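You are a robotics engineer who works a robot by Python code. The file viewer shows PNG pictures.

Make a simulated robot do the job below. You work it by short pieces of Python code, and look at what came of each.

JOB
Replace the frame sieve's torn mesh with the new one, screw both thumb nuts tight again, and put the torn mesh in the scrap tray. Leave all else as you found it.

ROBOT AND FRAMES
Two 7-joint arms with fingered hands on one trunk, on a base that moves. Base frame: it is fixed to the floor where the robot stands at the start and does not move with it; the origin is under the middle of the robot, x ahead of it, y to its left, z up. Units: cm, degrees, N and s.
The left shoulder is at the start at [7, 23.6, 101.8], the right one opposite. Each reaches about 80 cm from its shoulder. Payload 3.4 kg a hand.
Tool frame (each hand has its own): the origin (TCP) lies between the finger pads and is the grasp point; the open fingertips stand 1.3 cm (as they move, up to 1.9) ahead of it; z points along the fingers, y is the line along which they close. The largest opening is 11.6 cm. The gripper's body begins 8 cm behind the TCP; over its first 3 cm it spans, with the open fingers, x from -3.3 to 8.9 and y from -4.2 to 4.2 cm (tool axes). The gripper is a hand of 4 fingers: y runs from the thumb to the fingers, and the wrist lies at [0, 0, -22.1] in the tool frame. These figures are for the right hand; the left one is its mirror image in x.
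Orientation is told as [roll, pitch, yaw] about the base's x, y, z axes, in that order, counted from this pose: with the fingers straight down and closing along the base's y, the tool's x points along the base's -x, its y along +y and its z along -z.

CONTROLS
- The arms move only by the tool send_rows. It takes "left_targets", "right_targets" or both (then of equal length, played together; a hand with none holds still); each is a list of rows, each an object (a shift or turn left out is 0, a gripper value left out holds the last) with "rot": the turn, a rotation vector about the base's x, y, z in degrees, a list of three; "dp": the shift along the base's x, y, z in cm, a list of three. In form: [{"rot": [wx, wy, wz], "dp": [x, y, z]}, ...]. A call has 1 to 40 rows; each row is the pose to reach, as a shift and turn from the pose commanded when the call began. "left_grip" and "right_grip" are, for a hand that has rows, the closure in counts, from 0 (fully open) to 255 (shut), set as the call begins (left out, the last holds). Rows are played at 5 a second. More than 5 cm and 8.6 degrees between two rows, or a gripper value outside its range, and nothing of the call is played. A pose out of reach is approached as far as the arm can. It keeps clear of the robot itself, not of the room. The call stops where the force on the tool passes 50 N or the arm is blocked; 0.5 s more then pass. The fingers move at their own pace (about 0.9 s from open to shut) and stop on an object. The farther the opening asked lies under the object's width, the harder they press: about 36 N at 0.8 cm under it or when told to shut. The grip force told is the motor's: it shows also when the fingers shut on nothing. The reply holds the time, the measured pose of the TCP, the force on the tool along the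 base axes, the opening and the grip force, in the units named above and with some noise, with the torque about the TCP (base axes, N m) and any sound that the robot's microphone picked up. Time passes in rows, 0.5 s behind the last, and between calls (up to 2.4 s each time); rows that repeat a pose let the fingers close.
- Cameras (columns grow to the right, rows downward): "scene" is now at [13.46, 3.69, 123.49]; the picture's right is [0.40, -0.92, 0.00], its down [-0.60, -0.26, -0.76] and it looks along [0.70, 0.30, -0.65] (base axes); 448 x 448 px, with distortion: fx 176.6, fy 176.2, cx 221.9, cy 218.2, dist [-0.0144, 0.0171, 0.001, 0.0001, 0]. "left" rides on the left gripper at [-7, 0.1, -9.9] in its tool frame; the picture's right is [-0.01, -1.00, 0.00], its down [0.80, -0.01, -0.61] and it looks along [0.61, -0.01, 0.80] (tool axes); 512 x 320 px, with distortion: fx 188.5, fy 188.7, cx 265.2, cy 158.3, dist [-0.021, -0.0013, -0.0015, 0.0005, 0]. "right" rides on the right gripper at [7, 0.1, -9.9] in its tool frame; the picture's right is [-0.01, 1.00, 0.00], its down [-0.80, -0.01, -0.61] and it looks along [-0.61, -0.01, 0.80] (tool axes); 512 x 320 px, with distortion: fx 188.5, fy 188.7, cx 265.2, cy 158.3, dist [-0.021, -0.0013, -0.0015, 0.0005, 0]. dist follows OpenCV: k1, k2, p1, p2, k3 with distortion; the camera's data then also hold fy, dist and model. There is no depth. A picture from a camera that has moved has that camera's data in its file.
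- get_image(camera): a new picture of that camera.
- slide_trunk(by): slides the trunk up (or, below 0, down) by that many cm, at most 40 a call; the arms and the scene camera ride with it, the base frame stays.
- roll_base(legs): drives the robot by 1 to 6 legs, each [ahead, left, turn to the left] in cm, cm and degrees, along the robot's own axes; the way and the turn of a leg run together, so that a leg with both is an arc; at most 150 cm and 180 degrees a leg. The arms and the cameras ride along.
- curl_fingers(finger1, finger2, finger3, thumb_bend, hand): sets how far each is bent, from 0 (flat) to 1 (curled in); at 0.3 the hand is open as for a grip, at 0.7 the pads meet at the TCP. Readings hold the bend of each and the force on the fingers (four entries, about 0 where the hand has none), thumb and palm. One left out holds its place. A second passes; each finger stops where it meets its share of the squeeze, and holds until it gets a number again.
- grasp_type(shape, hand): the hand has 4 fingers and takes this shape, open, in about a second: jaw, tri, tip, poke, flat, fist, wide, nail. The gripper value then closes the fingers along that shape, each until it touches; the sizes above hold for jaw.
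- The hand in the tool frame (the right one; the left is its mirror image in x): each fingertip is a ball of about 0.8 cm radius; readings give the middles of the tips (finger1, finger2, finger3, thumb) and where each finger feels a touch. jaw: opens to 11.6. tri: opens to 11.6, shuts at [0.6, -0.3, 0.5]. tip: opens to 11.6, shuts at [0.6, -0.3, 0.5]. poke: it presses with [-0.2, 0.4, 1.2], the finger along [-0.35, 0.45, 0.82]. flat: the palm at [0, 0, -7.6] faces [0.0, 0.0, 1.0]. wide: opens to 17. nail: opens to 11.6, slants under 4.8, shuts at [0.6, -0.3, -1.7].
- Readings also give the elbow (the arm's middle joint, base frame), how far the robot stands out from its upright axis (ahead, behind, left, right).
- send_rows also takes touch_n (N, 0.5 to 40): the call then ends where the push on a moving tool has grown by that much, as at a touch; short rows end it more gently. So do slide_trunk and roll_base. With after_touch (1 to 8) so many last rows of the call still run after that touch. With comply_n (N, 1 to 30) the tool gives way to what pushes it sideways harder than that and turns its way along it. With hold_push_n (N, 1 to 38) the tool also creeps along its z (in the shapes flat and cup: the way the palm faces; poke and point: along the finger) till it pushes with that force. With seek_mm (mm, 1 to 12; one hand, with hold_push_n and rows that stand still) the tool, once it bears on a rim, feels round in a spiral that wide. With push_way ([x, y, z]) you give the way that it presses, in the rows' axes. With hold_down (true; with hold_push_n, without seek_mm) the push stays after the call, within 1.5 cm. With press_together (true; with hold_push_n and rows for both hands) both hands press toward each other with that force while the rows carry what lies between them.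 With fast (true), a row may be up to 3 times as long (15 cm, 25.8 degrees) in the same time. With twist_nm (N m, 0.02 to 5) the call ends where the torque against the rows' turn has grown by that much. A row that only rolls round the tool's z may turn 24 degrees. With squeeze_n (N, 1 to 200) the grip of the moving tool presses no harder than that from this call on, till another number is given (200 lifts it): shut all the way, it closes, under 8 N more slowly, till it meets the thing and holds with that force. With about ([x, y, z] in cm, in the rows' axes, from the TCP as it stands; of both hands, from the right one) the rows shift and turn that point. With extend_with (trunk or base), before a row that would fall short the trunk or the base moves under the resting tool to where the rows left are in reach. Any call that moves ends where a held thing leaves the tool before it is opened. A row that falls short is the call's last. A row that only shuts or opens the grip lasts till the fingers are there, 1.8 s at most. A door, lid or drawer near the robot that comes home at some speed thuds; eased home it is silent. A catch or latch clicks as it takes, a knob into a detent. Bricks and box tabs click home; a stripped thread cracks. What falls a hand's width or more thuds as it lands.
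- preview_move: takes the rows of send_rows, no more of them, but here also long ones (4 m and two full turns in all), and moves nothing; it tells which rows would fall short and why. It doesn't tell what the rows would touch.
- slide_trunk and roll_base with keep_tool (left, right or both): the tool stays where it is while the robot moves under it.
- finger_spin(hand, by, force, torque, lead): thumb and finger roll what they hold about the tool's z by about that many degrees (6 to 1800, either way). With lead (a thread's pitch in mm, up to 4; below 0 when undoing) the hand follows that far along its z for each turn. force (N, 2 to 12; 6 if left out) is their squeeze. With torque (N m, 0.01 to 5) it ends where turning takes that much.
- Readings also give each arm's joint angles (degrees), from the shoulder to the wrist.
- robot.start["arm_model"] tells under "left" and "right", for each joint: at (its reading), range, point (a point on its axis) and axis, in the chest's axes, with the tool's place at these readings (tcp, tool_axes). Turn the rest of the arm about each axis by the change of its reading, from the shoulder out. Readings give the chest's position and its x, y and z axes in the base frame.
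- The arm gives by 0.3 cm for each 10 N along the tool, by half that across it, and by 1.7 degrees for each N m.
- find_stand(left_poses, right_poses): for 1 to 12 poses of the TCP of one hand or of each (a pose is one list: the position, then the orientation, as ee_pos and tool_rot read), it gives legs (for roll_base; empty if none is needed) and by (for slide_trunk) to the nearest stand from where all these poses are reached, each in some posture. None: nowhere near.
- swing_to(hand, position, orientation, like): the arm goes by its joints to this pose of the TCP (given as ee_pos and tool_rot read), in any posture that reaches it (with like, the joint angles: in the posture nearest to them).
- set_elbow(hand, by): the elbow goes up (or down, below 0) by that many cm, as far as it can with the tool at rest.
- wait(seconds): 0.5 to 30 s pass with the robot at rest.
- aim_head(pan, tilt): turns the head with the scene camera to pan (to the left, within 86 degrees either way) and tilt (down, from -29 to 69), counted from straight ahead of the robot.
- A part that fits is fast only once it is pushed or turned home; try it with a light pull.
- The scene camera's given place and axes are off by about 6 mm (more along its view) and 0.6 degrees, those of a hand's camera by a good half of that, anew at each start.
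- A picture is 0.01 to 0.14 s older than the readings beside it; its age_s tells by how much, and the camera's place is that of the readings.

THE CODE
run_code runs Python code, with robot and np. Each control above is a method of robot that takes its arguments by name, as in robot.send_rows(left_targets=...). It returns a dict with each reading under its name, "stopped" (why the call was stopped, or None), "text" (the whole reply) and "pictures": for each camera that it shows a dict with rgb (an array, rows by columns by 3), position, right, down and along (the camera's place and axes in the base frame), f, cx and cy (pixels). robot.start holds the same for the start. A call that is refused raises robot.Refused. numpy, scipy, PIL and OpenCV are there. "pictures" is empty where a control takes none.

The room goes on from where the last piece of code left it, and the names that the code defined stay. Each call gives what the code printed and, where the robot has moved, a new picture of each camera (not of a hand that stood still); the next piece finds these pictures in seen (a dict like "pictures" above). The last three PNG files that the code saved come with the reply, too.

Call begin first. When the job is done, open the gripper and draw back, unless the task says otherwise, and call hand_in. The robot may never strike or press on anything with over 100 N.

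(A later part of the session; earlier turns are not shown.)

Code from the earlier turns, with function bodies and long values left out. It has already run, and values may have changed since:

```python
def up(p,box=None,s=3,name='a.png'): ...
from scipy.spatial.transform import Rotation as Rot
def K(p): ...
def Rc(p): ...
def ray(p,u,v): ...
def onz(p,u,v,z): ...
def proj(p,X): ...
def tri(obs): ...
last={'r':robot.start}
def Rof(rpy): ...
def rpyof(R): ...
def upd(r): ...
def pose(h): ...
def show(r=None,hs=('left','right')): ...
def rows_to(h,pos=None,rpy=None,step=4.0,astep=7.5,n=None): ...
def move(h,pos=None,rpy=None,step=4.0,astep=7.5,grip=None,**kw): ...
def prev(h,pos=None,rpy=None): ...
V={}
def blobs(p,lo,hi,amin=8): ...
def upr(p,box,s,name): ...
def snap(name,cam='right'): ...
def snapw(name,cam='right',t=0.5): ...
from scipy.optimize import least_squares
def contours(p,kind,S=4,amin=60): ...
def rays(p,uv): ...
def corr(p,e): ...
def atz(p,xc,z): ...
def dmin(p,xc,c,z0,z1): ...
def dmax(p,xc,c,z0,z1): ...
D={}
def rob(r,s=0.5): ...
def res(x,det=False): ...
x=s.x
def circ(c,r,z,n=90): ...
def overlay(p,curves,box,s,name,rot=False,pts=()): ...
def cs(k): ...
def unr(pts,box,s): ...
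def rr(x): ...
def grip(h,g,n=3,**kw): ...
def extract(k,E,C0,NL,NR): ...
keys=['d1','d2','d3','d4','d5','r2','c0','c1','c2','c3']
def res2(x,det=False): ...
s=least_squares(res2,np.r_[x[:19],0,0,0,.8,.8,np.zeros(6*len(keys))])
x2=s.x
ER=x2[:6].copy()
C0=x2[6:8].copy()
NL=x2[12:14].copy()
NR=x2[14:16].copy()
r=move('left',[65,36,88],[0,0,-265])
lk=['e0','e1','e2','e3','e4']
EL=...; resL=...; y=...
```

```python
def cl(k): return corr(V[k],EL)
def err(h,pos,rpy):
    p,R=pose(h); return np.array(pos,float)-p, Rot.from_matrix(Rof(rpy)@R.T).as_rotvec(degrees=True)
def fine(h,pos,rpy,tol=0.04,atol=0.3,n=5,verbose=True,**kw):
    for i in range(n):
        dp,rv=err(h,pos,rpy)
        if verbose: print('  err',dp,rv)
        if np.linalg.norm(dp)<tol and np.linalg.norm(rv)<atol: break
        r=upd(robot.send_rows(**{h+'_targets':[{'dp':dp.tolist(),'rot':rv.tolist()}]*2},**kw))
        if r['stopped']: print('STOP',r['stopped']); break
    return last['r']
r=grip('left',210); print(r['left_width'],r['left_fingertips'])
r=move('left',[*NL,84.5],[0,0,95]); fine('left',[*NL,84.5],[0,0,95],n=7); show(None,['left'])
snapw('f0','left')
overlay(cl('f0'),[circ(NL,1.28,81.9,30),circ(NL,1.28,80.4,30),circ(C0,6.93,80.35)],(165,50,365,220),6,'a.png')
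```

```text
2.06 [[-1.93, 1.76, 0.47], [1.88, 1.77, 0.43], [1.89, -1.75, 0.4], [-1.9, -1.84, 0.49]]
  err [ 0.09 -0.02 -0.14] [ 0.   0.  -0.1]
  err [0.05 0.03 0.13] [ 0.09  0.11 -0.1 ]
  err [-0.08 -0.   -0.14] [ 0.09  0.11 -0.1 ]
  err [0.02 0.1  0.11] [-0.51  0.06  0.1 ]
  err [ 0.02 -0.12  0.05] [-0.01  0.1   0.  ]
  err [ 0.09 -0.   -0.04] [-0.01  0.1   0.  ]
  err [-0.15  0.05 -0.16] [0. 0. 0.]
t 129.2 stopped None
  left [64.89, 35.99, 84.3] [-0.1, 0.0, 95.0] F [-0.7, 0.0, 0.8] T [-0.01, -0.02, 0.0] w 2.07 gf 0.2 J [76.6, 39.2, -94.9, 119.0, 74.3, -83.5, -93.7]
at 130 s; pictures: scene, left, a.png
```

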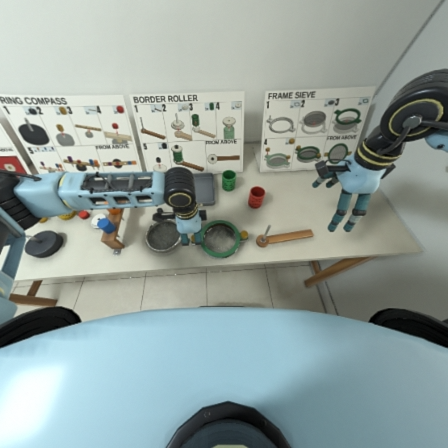

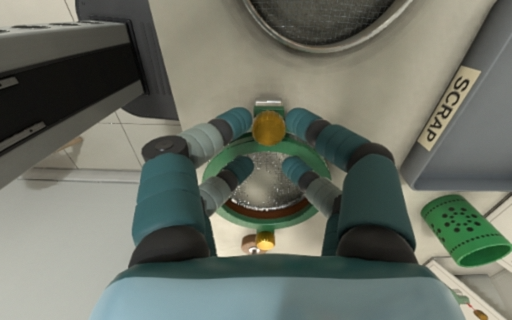

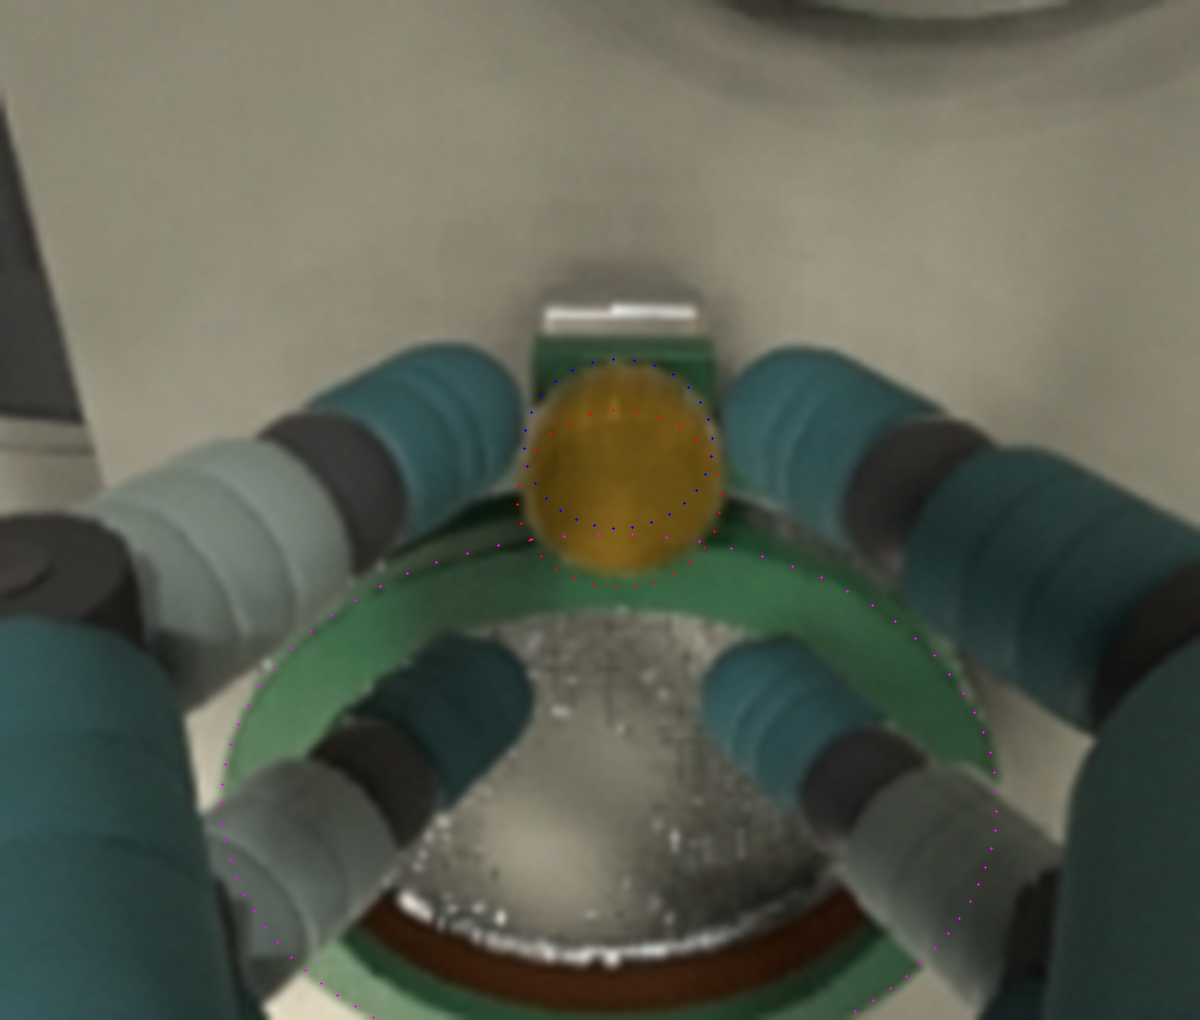

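```python
def touchinfo(h):
    r=last['r']; p,R=pose(h)
    print('  ff',r[h+'_finger forces'],'tips',r[h+'_fingertips'],'mean',r.get(h+'_mean force'))
    t=r.get(h+'_touch')
    if t: print('  touch tool',t,'world',[None if a is None else (p+R@np.array(a)).round(2).tolist() for a in t])
r=move('left',[*NL,81.0],[0,0,95],step=0.12,touch_n=2); show(r,['left'])
upd(robot.wait(seconds=1)); show(None,['left']); touchinfo('left')
snap('f1','left'); up(V['f1'],(165,50,365,220),6,'a.png')
```

```text
t 135.4 stopped None
  left [65.24, 35.97, 82.01] [0.2, 0.9, 95.0] F [1.1, 0.1, 13.8] T [-0.15, 0.04, -0.01] w 2.2 gf 0.1 J [74.0, 39.2, -96.3, 116.7, 71.6, -80.4, -95.3]
t 136.4 stopped None
  left [65.25, 35.96, 82.01] [0.2, 1.0, 94.9] F [-0.7, 4.1, 25.6] T [-0.49, -0.05, 0.01] w 2.2 gf 0.0 J [73.9, 39.2, -96.2, 116.7, 71.7, -80.2, -95.4]
  ff [0.0, 1.4, 1.4, 0.0, 0.0, 0.0] tips [[-1.93, 1.76, 0.47], [1.93, 1.85, 0.42], [1.89, -1.75, 0.4], [-1.9, -1.84, 0.49]] mean [-0.32, 3.11, 22.34]
  touch tool [None, [1.88, 1.96, 1.19], [2.02, -1.99, 1.19], None] world [None, [63.46, 33.9, 80.86], [67.4, 34.1, 80.85], None]
at 136 s; pictures: scene, left, a.png
```

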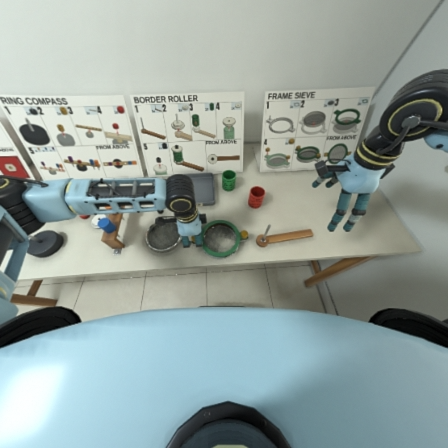

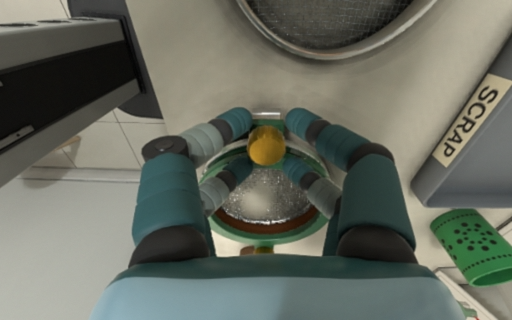

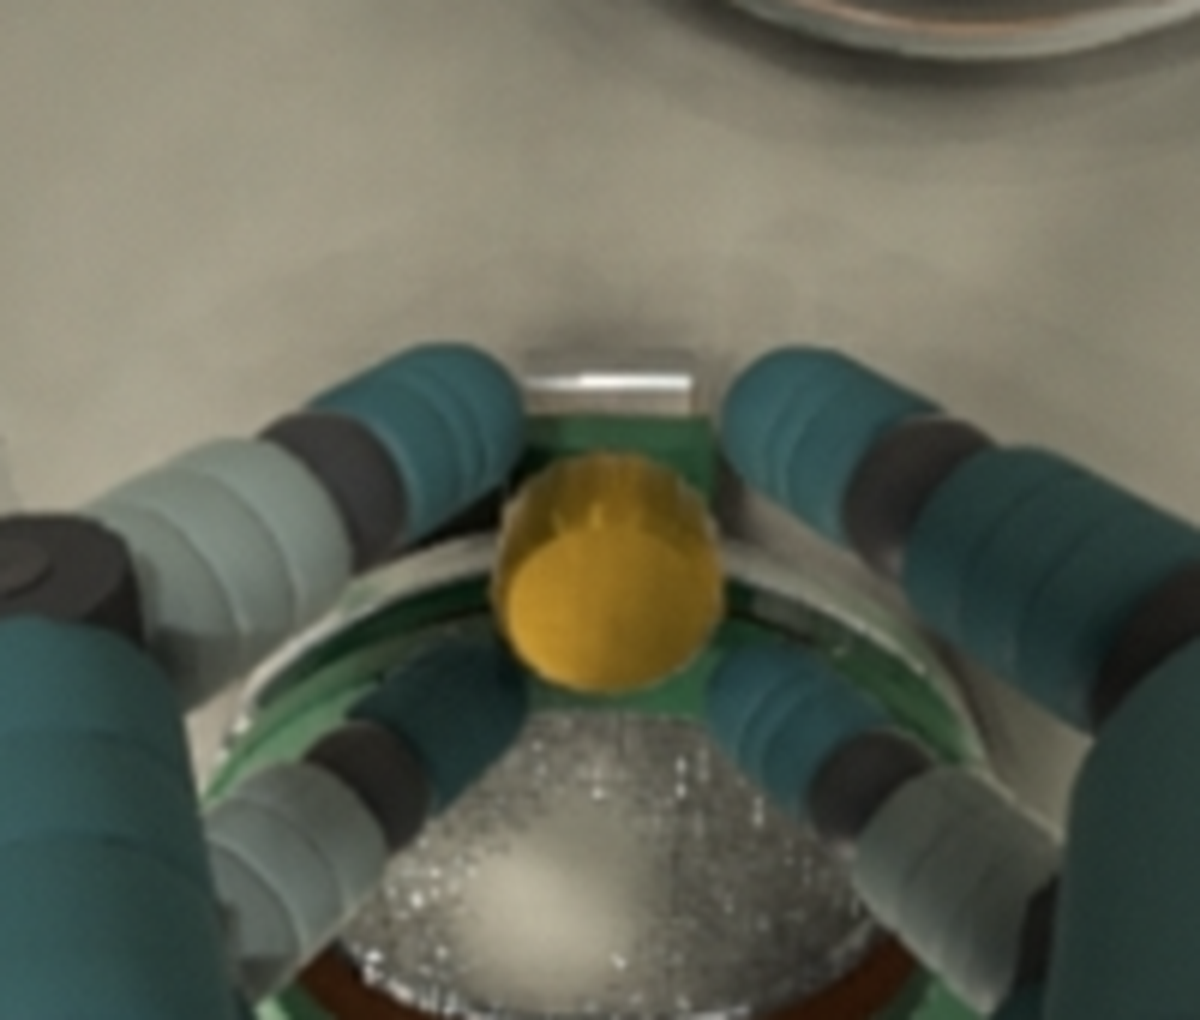

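```python
print(r['text'][-400:])
def rel(h,dp=(0,0,0),rot=(0,0,0),n=1,hold=0,**kw):
    rows=[{'dp':(np.array(dp,float)*(i+1)/n).tolist(),'rot':(np.array(rot,float)*(i+1)/n).tolist()} for i in range(n)]
    rows+= [rows[-1]]*hold
    r=upd(robot.send_rows(**{h+'_targets':rows},**kw))
    if r['stopped']: print('STOP',r['stopped'])
    return r
for i in range(4):
    r=rel('left',(0,0,0.35),hold=3); show(r,['left']); touchinfo('left')
```

```text
5.9, -79.6, 93.1, -128.0]
right_elbow: [45.05, -22.23, 119.69]
left joints allow a turn about the tool's z of: [80.0, -290.0]
trunk travel left (down, up): [-66.8, 27.2]
robot x, y, heading: [28.05, 26.93, -0.0]
stands out: [45.4, 26.3, 44.9, 55.8]
chest position: [28.14, 26.75, 116.34]
chest axes: [[1.0, -0.0026, -0.0004], [0.0026, 1.0, 0.0006], [0.0004, -0.0006, 1.0]]
head pan, tilt: [0.0, 58.0]
t 139.8 stopped None
  left [65.26, 36.08, 82.03] [0.3, 0.8, 95.0] F [0.0, 2.3, 17.9] T [-0.35, 0.0, 0.04] w 2.14 gf 0.1 J [74.1, 39.1, -96.1, 116.5, 71.9, -80.6, -95.4]
  ff [0.0, 1.2, 1.0, 0.1, 0.0, 0.0] tips [[-1.93, 1.76, 0.47], [1.93, 1.85, 0.42], [1.89, -1.75, 0.4], [-1.9, -1.84, 0.49]] mean [-0.45, 2.2, 16.04]
  touch tool [None, [1.92, 2.04, 1.36], [2.08, -2.01, 1.3], None] world [None, [63.39, 33.97, 80.71], [67.44, 34.16, 80.75], None]
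t 140.7 stopped None
  left [65.11, 36.05, 82.05] [0.4, 0.4, 95.0] F [-0.5, -0.3, 6.1] T [-0.11, 0.03, 0.03] w 2.06 gf 0.0 J [74.2, 38.8, -96.1, 116.6, 72.0, -81.0, -95.1]
  ff [0.1, 0.8, 0.8, 0.0, 0.0, 0.1] tips [[-1.93, 1.76, 0.47], [1.93, 1.85, 0.42], [1.89, -1.75, 0.4], [-1.9, -1.84, 0.49]] mean [-0.14, 1.63, 8.31]
  touch tool [None, [2.12, 2.03, 1.4], [2.12, -2.02, 1.37], None] world [None, [63.26, 33.75, 80.68], [67.3, 34.1, 80.68], None]
t 142.0 stopped None
  left [65.26, 36.0, 82.14] [0.4, 0.2, 95.0] F [0.8, 0.8, 1.5] T [-0.01, -0.06, 0.02] w 2.06 gf 0.0 J [74.3, 38.8, -96.1, 116.7, 72.0, -81.4, -94.9]
  ff [0.1, 0.1, 0.1, 0.0, 0.1, 0.0] tips [[-1.93, 1.76, 0.47], [1.92, 1.8, 0.51], [1.9, -1.82, 0.49], [-1.9, -1.84, 0.49]] mean [0.3, -0.23, 1.81]
t 142.8 stopped None
  left [65.1, 36.01, 82.44] [0.4, 0.1, 95.0] F [0.0, 0.2, -0.8] T [0.01, -0.01, 0.01] w 2.06 gf 0.0 J [74.6, 38.9, -95.9, 117.0, 72.4, -81.7, -94.9]
  ff [0.0, 0.0, 0.0, 0.0, 0.0, 0.1] tips [[-1.93, 1.76, 0.47], [1.92, 1.8, 0.51], [1.9, -1.82, 0.49], [-1.9, -1.84, 0.49]] mean [0.04, -0.11, -0.23]
at 143 s; pictures: scene, left
```

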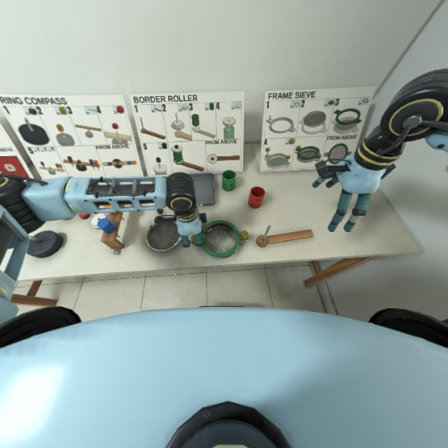

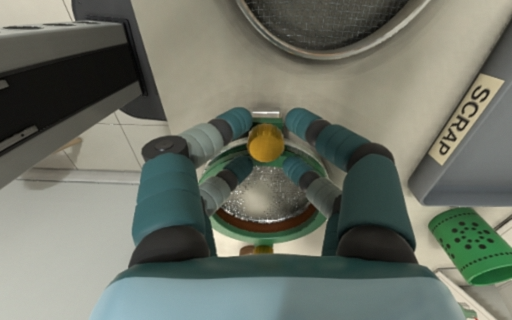

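```python
snapw('f2','left')
def sphere_outline(p,c,r,n=40):
    d=c-p['position']; d/=np.linalg.norm(d); a=np.cross(d,[0.3,0.5,0.8]); a/=np.linalg.norm(a); b=np.cross(d,a)
    t=np.linspace(0,2*np.pi,n); return c+r*(np.outer(np.cos(t),a)+np.outer(np.sin(t),b))
def tipsw(h):
    p,R=pose(h); return [p+R@np.array(t) for t in last['r'][h+'_fingertips']]
p=cl('f2')
overlay(p,[sphere_outline(p,c,0.8) for c in tipsw('left')]+[circ(NL,1.28,82.3,30),circ(NL,1.28,80.8,30),circ(C0,6.93,80.8),circ(C0,5.57,80.8)],(195,90,335,200),10,'a.png')
snapw('f3','right'); p=cs('f3')
overlay(p,[sphere_outline(p,c,0.8) for c in tipsw('right')],(120,90,410,200),5,'b.png')
```

```text
at 144 s; pictures: scene, a.png, b.png
```

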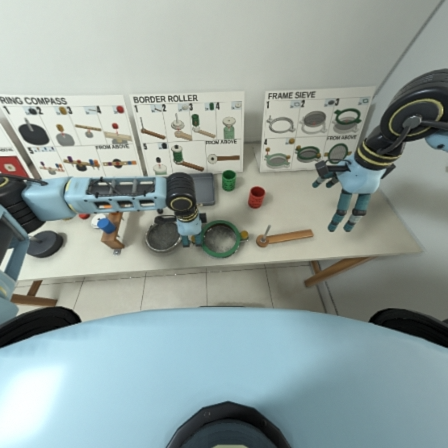

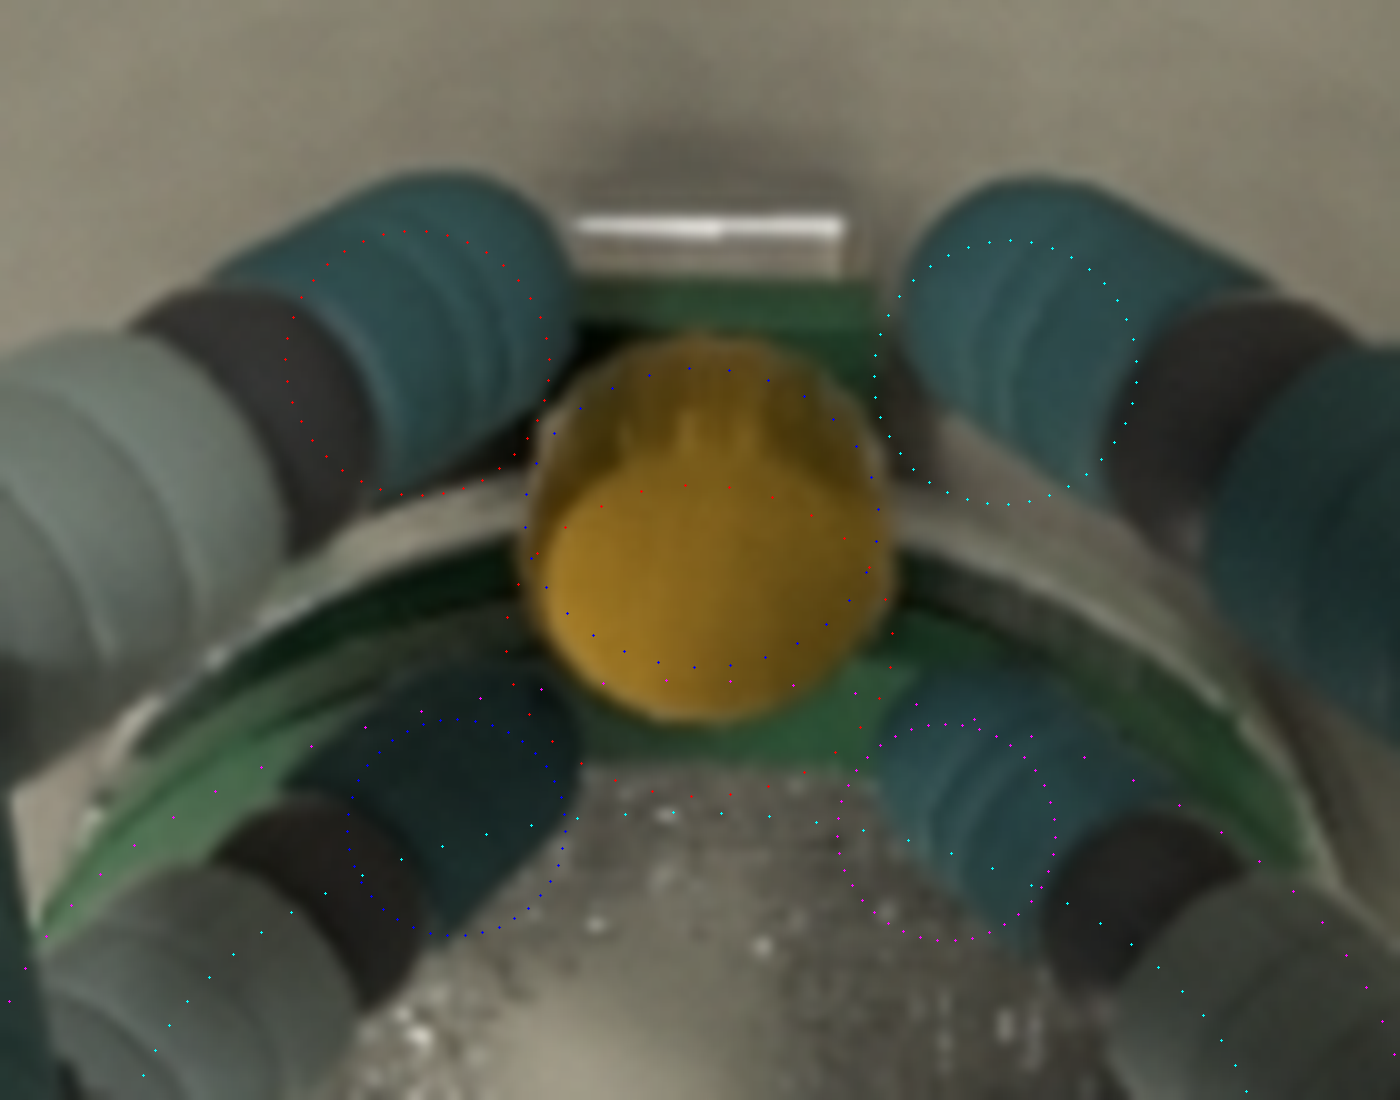

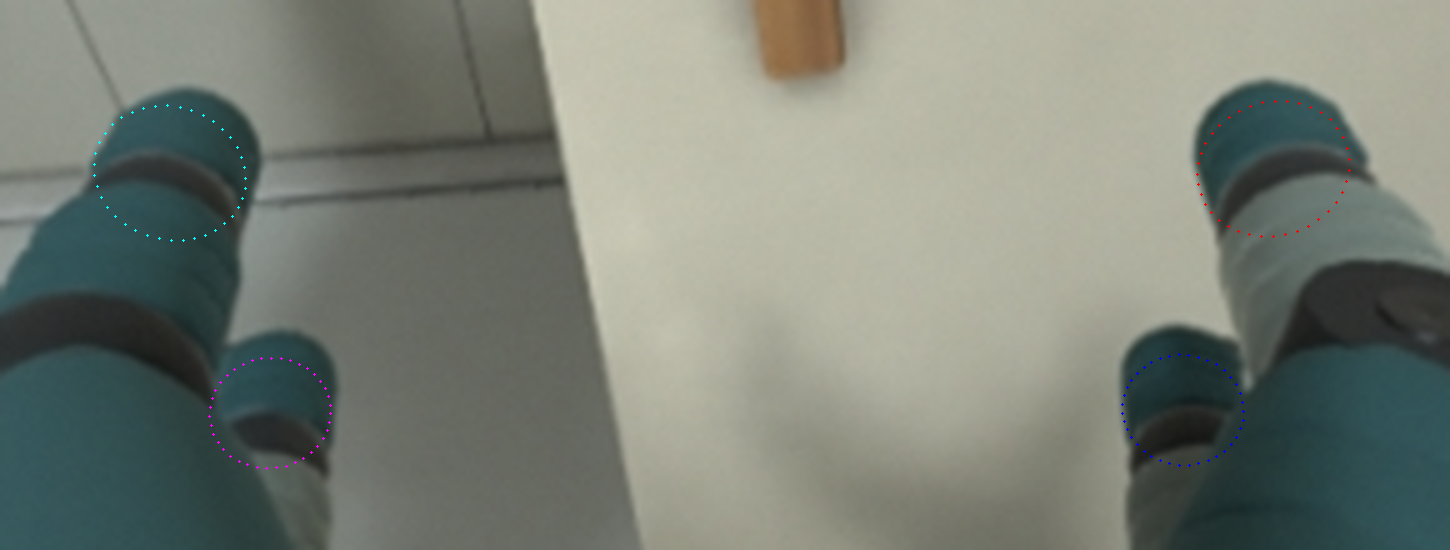

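```python
r=rel('left',(-0.1,0,-0.15),hold=1); show(r,['left'])
r=grip('left',255,n=8,squeeze_n=5); show(r,['left']); touchinfo('left')
upd(robot.wait(seconds=1)); show(None,['left']); touchinfo('left')
snap('f4','left'); up(V['f4'],(195,90,335,200),9,'a.png')
```

```text
t 144.4 stopped None
  left [65.14, 36.0, 82.31] [0.4, 0.1, 95.0] F [-0.3, 1.0, -0.1] T [-0.02, 0.0, -0.05] w 2.06 gf 0.1 J [74.4, 38.8, -96.0, 117.1, 72.1, -81.6, -94.7]
t 146.7 stopped None
  left [65.13, 35.96, 82.29] [0.4, 0.1, 95.0] F [0.7, -1.8, 0.0] T [-0.06, 0.01, -0.01] w 0.0 gf 3.7 J [74.4, 38.8, -96.0, 117.0, 72.1, -81.6, -94.7]
  ff [0.0, 3.0, 0.1, 0.0, 0.0, 0.1] tips [[-1.85, 0.79, 0.4], [1.87, 0.94, 0.46], [1.93, -0.5, 0.38], [-1.9, -0.43, 0.42]] mean [0.07, -0.63, 0.09]
  touch tool [None, [1.5, 0.41, 0.46], None, None] world [None, [64.85, 34.43, 81.84], None, None]
t 147.7 stopped None
  left [65.13, 35.96, 82.29] [0.4, 0.1, 95.0] F [-0.3, -0.7, -0.6] T [0.02, -0.01, 0.04] w 0.0 gf 3.3 J [74.4, 38.8, -96.0, 117.0, 72.1, -81.6, -94.7]
  ff [0.0, 3.0, 0.0, 0.0, 0.0, 0.1] tips [[-1.85, 0.79, 0.4], [1.87, 0.94, 0.46], [1.93, -0.5, 0.38], [-1.9, -0.43, 0.42]] mean [-0.01, -1.18, 0.11]
  touch tool [None, [1.5, 0.35, 0.4], None, None] world [None, [64.91, 34.43, 81.9], None, None]
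at 148 s; pictures: scene, left, a.png
```

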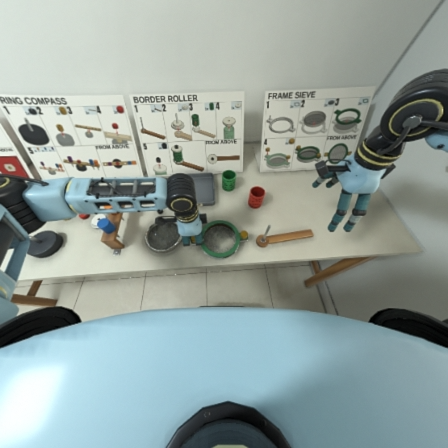

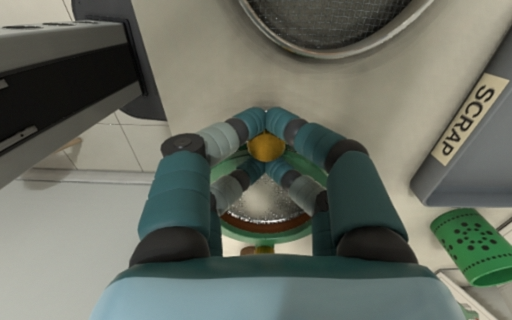

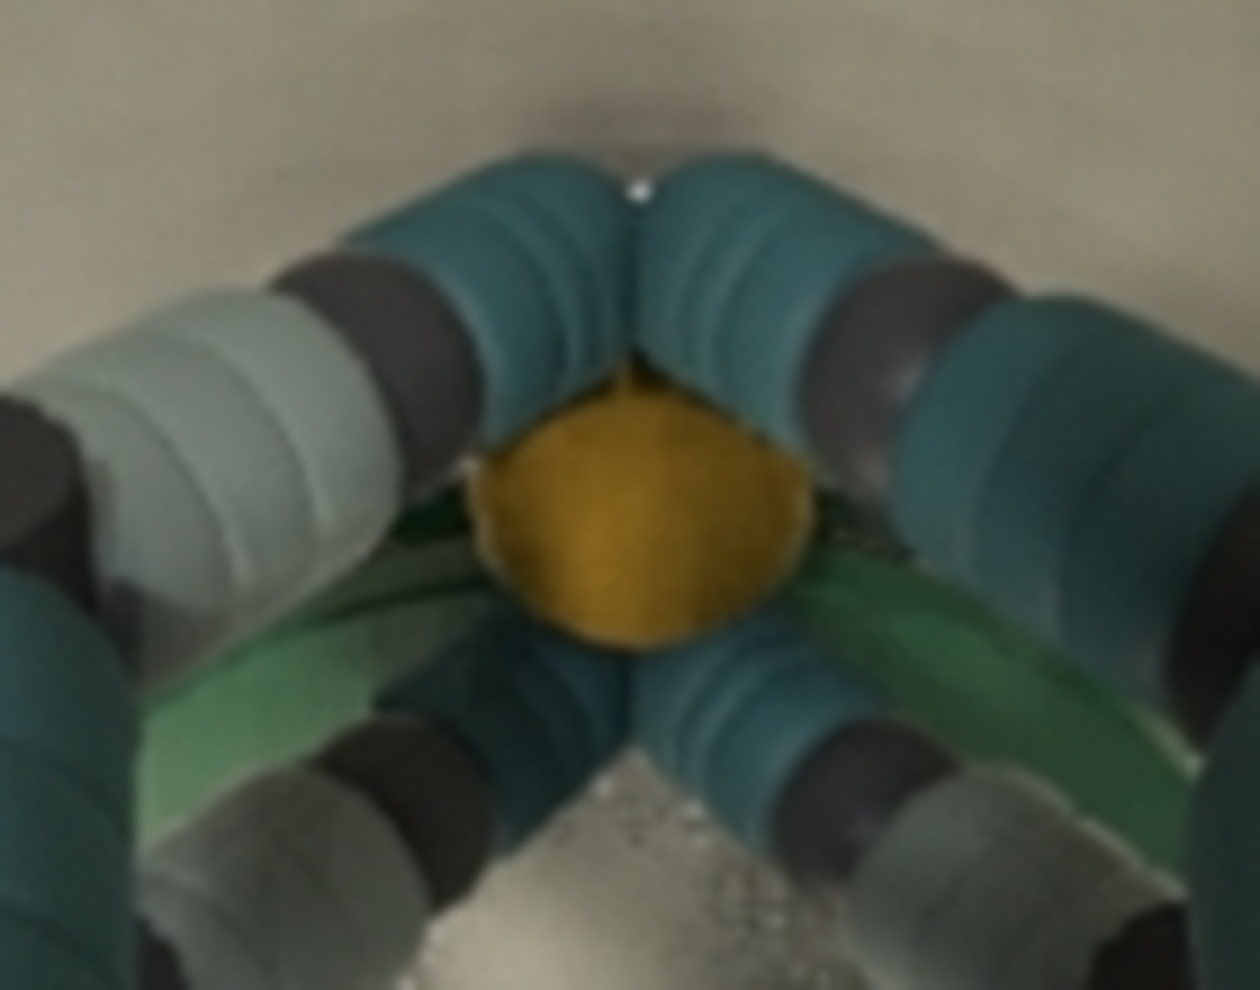

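```python
dzc=np.array([0,0.335,-0.44,0,0,0]); ER=ER+dzc; EL=EL+dzc
ZR=80.83
SG={'left':1,'right':-1}
def tcp_for(h,N,z,yaw):
    R=Rof([0,0,yaw]); return np.r_[N[:2],z]-R@np.array([SG[h]*1.9,0,0])
def pinch(h):
    p,R=pose(h); t=np.array(last['r'][h+'_fingertips']); return p+R@np.array([SG[h]*1.9,(t[1,1]+t[2,1])/2,(t[1,2]+t[2,2])/2])
r=grip('left',165,n=4); 
r=rel('left',(0,0,2.0),n=2)
T=tcp_for('left',NL,84.3,95); r=move('left',T,[0,0,95]); 
T=tcp_for('left',NL,82.3,95); r=move('left',T,[0,0,95],step=0.7); fine('left',T,[0,0,95],tol=0.08,atol=0.5)
show(None,['left']); print(pinch('left')); snapw('f5','left'); touchinfo('left')
p=cl('f5'); overlay(p,[circ(NL,1.28,82.3,30),circ(NL,1.28,ZR,30),circ(C0,6.93,ZR),circ(C0,5.57,ZR)]+[sphere_outline(p,c,0.75) for c in tipsw('left')],(185,90,345,220),8,'a.png')
```

```text
err [ 0.   -0.06  0.18] [-0.43  0.36 -0.1 ]
  err [-0.04 -0.01 -0.12] [ 0.01 -0.1  -0.1 ]
  err [-0.18  0.01  0.17] [ 0.02 -0.2  -0.1 ]
  err [ 0.16 -0.08 -0.04] [0.07 0.31 0.5 ]
  err [-0.02  0.07 -0.04] [ 0.07  0.31 -0.  ]
t 154.9 stopped None
  left [64.81, 38.0, 82.41] [0.3, 0.0, 95.0] F [-0.5, -0.3, 0.0] T [-0.01, 0.0, -0.02] w 4.1 gf 0.2 J [75.5, 42.7, -97.1, 119.6, 72.4, -80.8, -96.0]
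[65.   36.11 81.93]
  ff [0.1, 0.1, 0.1, 0.0, 0.0, 0.1] tips [[-1.85, 2.77, 0.58], [1.86, 2.81, 0.44], [1.92, -2.87, 0.51], [-1.94, -2.79, 0.51]] mean [-0.07, 0.03, 0.09]
at 155 s; pictures: scene, left, a.png
```

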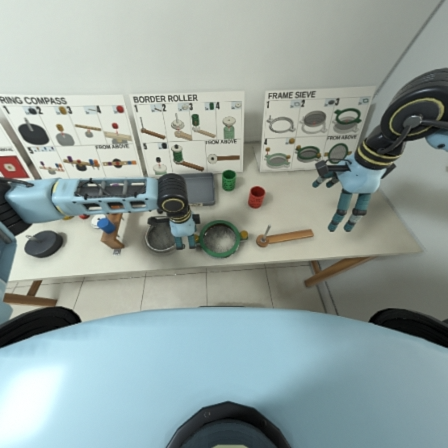

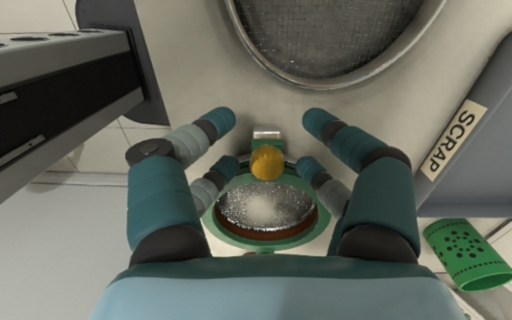

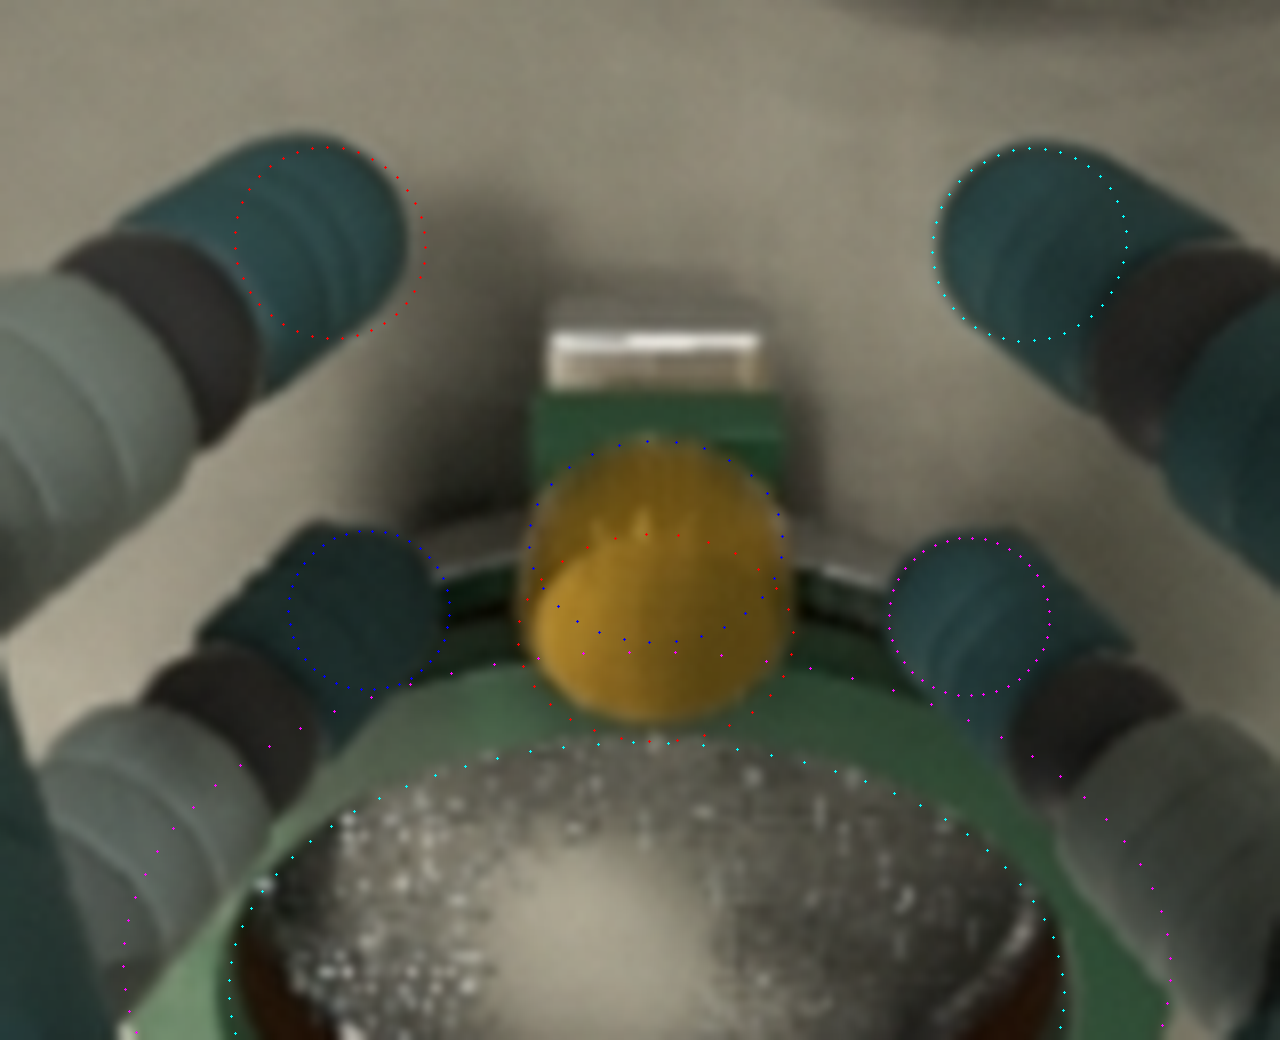

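```python
r=rel('left',(0.05,-0.08,-0.15),hold=1)
r=grip('left',255,n=7,squeeze_n=16); show(r,['left']); touchinfo('left'); print(pinch('left'))
r=grip('right',165,n=2)
T=tcp_for('right',NR,97,275); prev('right',T,[0,0,275])
r=move('right',T,[0,0,275],step=3); show(r)
T=tcp_for('right',NR,86,275); prev('right',T,[0,0,275])
```

```text
t 159.7 stopped None
  left [64.93, 37.74, 82.27] [0.3, -0.1, 94.9] F [-0.6, -0.3, -1.4] T [0.03, 0.0, -0.06] w 0.41 gf 15.9 J [75.3, 42.4, -97.2, 119.2, 72.2, -80.6, -96.0]
  ff [0.0, 13.9, 13.5, 0.0, 0.0, 0.0] tips [[-1.91, 0.64, 0.38], [1.88, 1.82, 0.45], [1.87, -1.74, 0.43], [-1.86, -0.42, 0.41]] mean [-0.13, 0.11, -0.31]
  touch tool [None, [1.89, 1.24, 0.38], [1.78, -1.17, 0.42], None] world [None, [63.85, 35.75, 81.89], [66.25, 36.07, 81.84], None]
[65.05 35.84 81.83]
every row is in reach
right fingertips at the last pose, as now bent (base frame): [[69.1, 23.5, 96.5], [69.4, 19.7, 96.5], [63.6, 19.2, 96.6], [63.3, 23.0, 96.6]]
t 164.5 stopped None
  left [64.93, 37.82, 82.26] [0.3, 0.0, 94.9] F [0.2, 1.7, -1.3] T [0.0, 0.0, -0.07] w 0.41 gf 15.9 J [75.4, 42.5, -97.1, 119.4, 72.3, -80.8, -95.9]
  right [66.4, 21.49, 97.09] [-0.3, -0.5, -85.0] F [0.1, -0.6, 0.0] T [0.0, 0.01, -0.03] w 4.1 gf 0.1 J [106.6, 29.3, -100.4, 113.9, -77.7, 82.8, -102.7]
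every row is in reach
right fingertips at the last pose, as now bent (base frame): [[69.0, 23.3, 85.5], [69.3, 19.5, 85.5], [63.5, 19.0, 85.4], [63.2, 22.8, 85.5]]
at 164 s; pictures: scene, right, left
```

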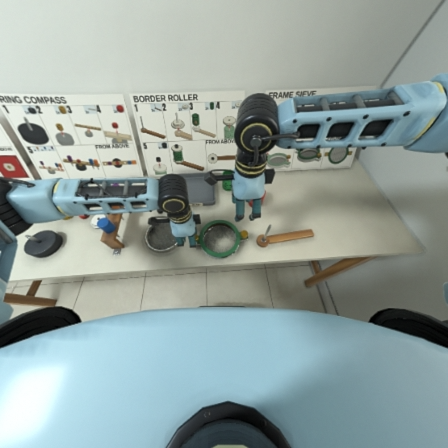

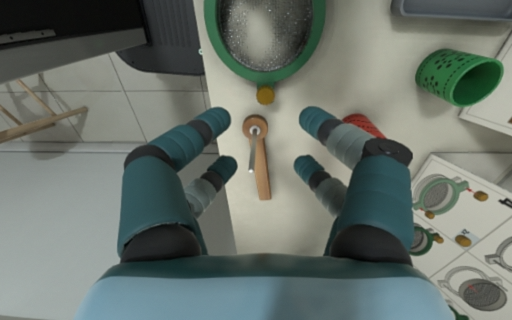

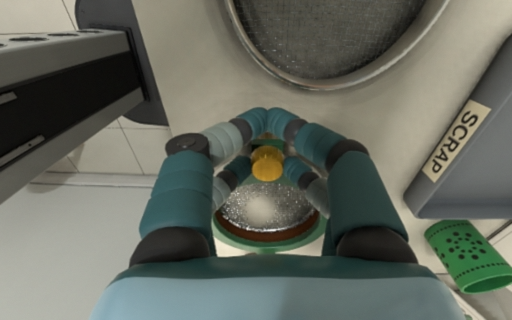

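```python
T=tcp_for('right',NR,85.5,275); r=move('right',T,[0,0,275],step=2); show(r)
snapw('g0'); 
for k in ['g0']:
    p=cs(k); overlay(p,[circ(NR,1.28,82.3,30),circ(NR,1.28,ZR,30),circ(C0,6.93,ZR),circ(C0,5.57,ZR)]+[sphere_outline(p,c,0.75) for c in tipsw('right')],(185,80,345,220),7,'a.png')
up(robot.get_image(camera='scene')['pictures']['scene'],(130,130,310,270),7,'b.png')
```

```text
t 166.2 stopped None
  left [64.93, 37.82, 82.27] [0.3, 0.0, 94.9] F [0.5, 0.3, -0.1] T [0.0, 0.03, -0.04] w 0.41 gf 16.4 J [75.4, 42.5, -97.1, 119.5, 72.3, -80.8, -95.9]
  right [66.37, 21.14, 85.49] [0.0, 0.2, -85.1] F [0.4, -0.2, 0.6] T [-0.01, -0.01, 0.02] w 4.09 gf 0.1 J [95.9, 27.7, -111.0, 113.0, -92.4, 71.0, -100.4]
at 167 s; pictures: scene, right, a.png, b.png
```

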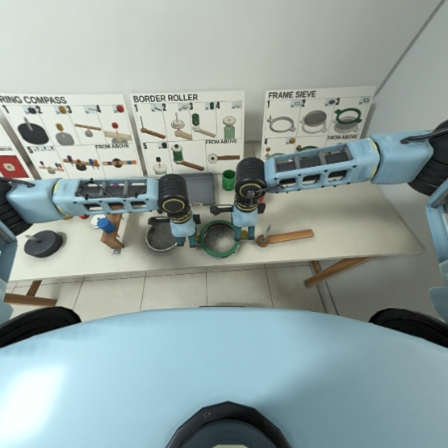

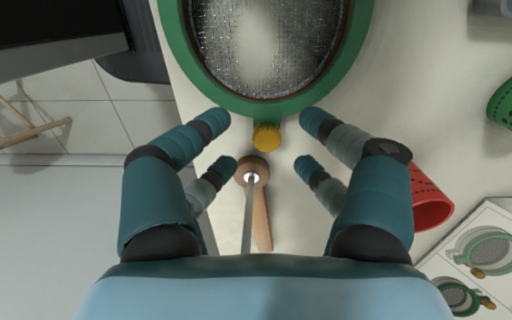

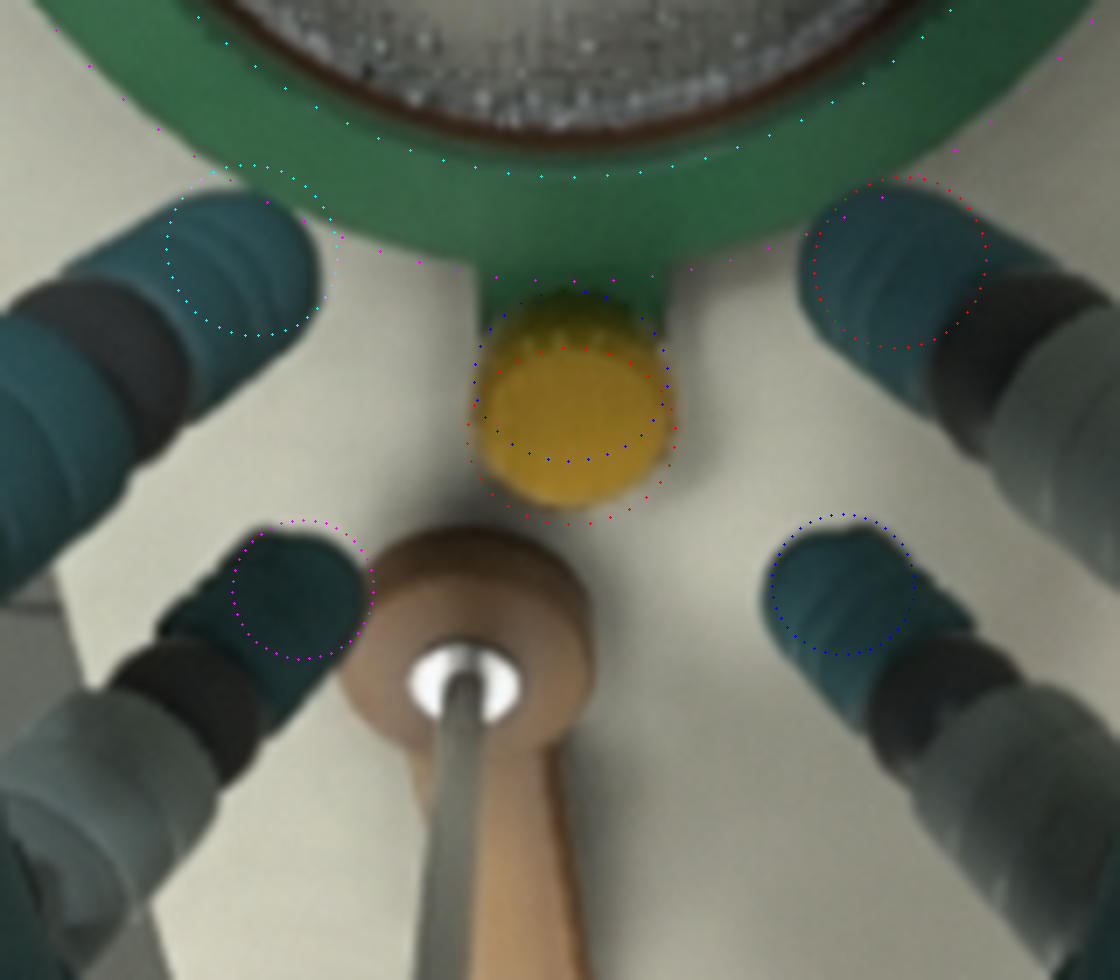

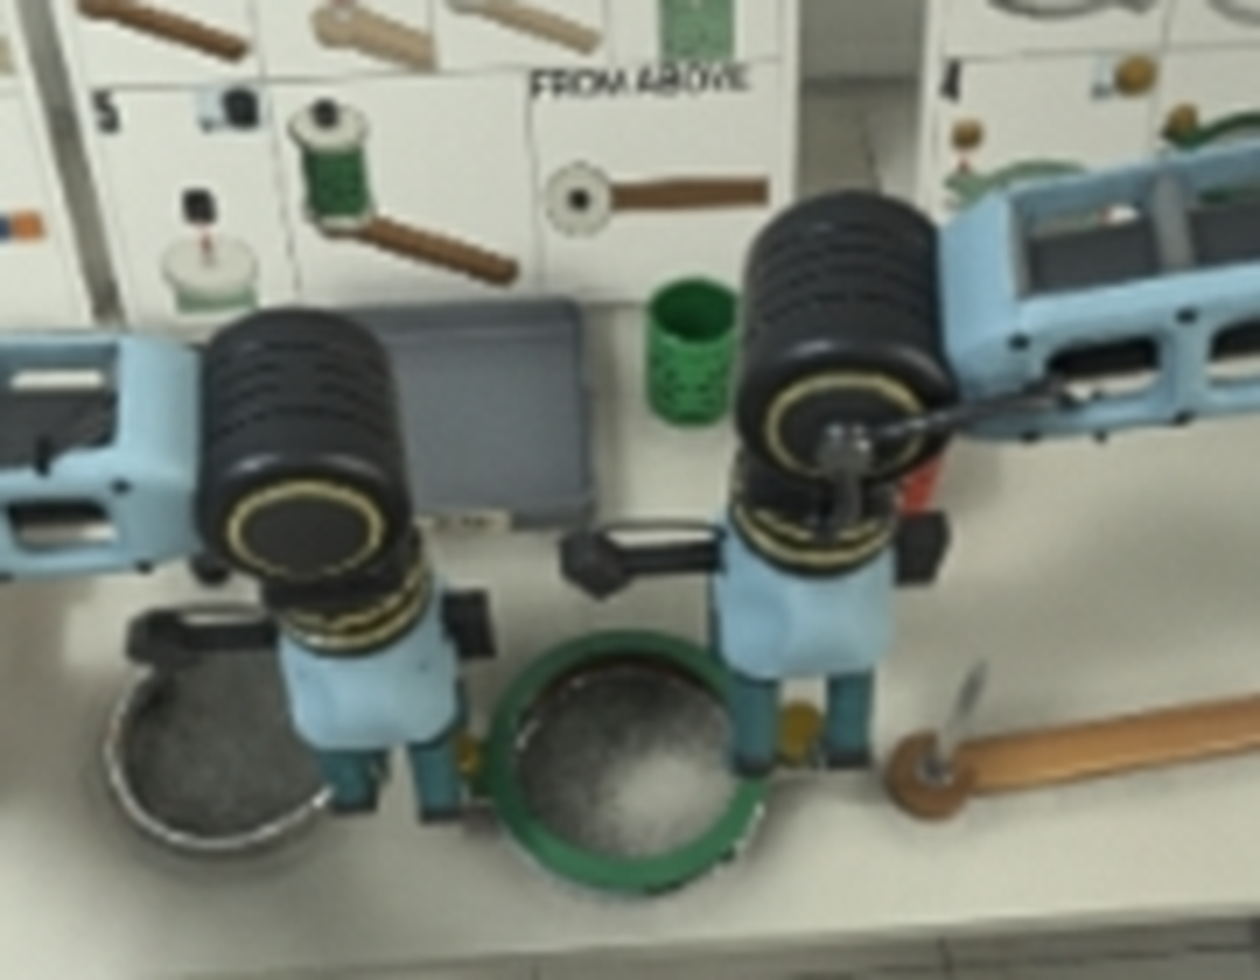

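```python
T=tcp_for('right',NR,82.3,275); r=move('right',T,[0,0,275],step=0.8); fine('right',T,[0,0,275],tol=0.09,atol=0.5)
show(); touchinfo('right'); print(pinch('right'))
r=grip('right',255,n=7,squeeze_n=20); show(r); touchinfo('right'); print(pinch('right'))
snapw('g1'); up(V['g1'],(185,80,345,220),6,'a.png')
```

```text
err [0.02 0.01 0.08] [-0.31  0.07  0.1 ]
t 168.7 stopped None
  left [64.93, 37.82, 82.26] [0.3, 0.0, 94.9] F [-1.1, 1.6, -1.0] T [0.01, -0.01, -0.05] w 0.41 gf 15.6 J [75.4, 42.5, -97.1, 119.4, 72.3, -80.8, -95.9]
  right [66.3, 21.29, 82.22] [0.1, 0.3, -85.1] F [0.0, -1.0, -0.2] T [0.04, -0.01, 0.0] w 4.09 gf 0.1 J [92.3, 26.2, -113.4, 110.8, -96.4, 68.1, -99.7]
  ff [0.0, 0.1, 0.0, 0.0, 0.0, 0.0] tips [[1.88, 2.9, 0.45], [-1.87, 2.87, 0.5], [-1.94, -2.94, 0.53], [1.98, -2.91, 0.55]] mean None
[66.43 19.4  81.69]
t 171.9 stopped None
  left [64.93, 37.82, 82.26] [0.3, 0.0, 94.9] F [-0.4, 0.1, -0.8] T [0.03, 0.0, -0.07] w 0.41 gf 16.2 J [75.4, 42.5, -97.1, 119.5, 72.3, -80.8, -95.9]
  right [66.2, 21.27, 82.22] [0.1, 0.3, -85.1] F [0.4, -0.8, -0.6] T [0.01, 0.01, -0.04] w 0.45 gf 19.9 J [92.3, 26.2, -113.4, 110.8, -96.5, 68.0, -99.7]
  ff [0.0, 17.5, 16.8, 0.1, 0.1, 0.1] tips [[1.87, 0.7, 0.37], [-1.93, 1.89, 0.38], [-1.87, -1.62, 0.38], [1.89, -0.25, 0.39]] mean [0.52, -0.35, -0.35]
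  touch tool [None, [-1.84, 1.43, 0.37], [-1.77, -1.17, 0.4], None] world [None, [67.78, 19.56, 81.84], [65.19, 19.41, 81.81], None]
[66.5  19.39 81.83]
at 172 s; pictures: scene, right, a.png
```

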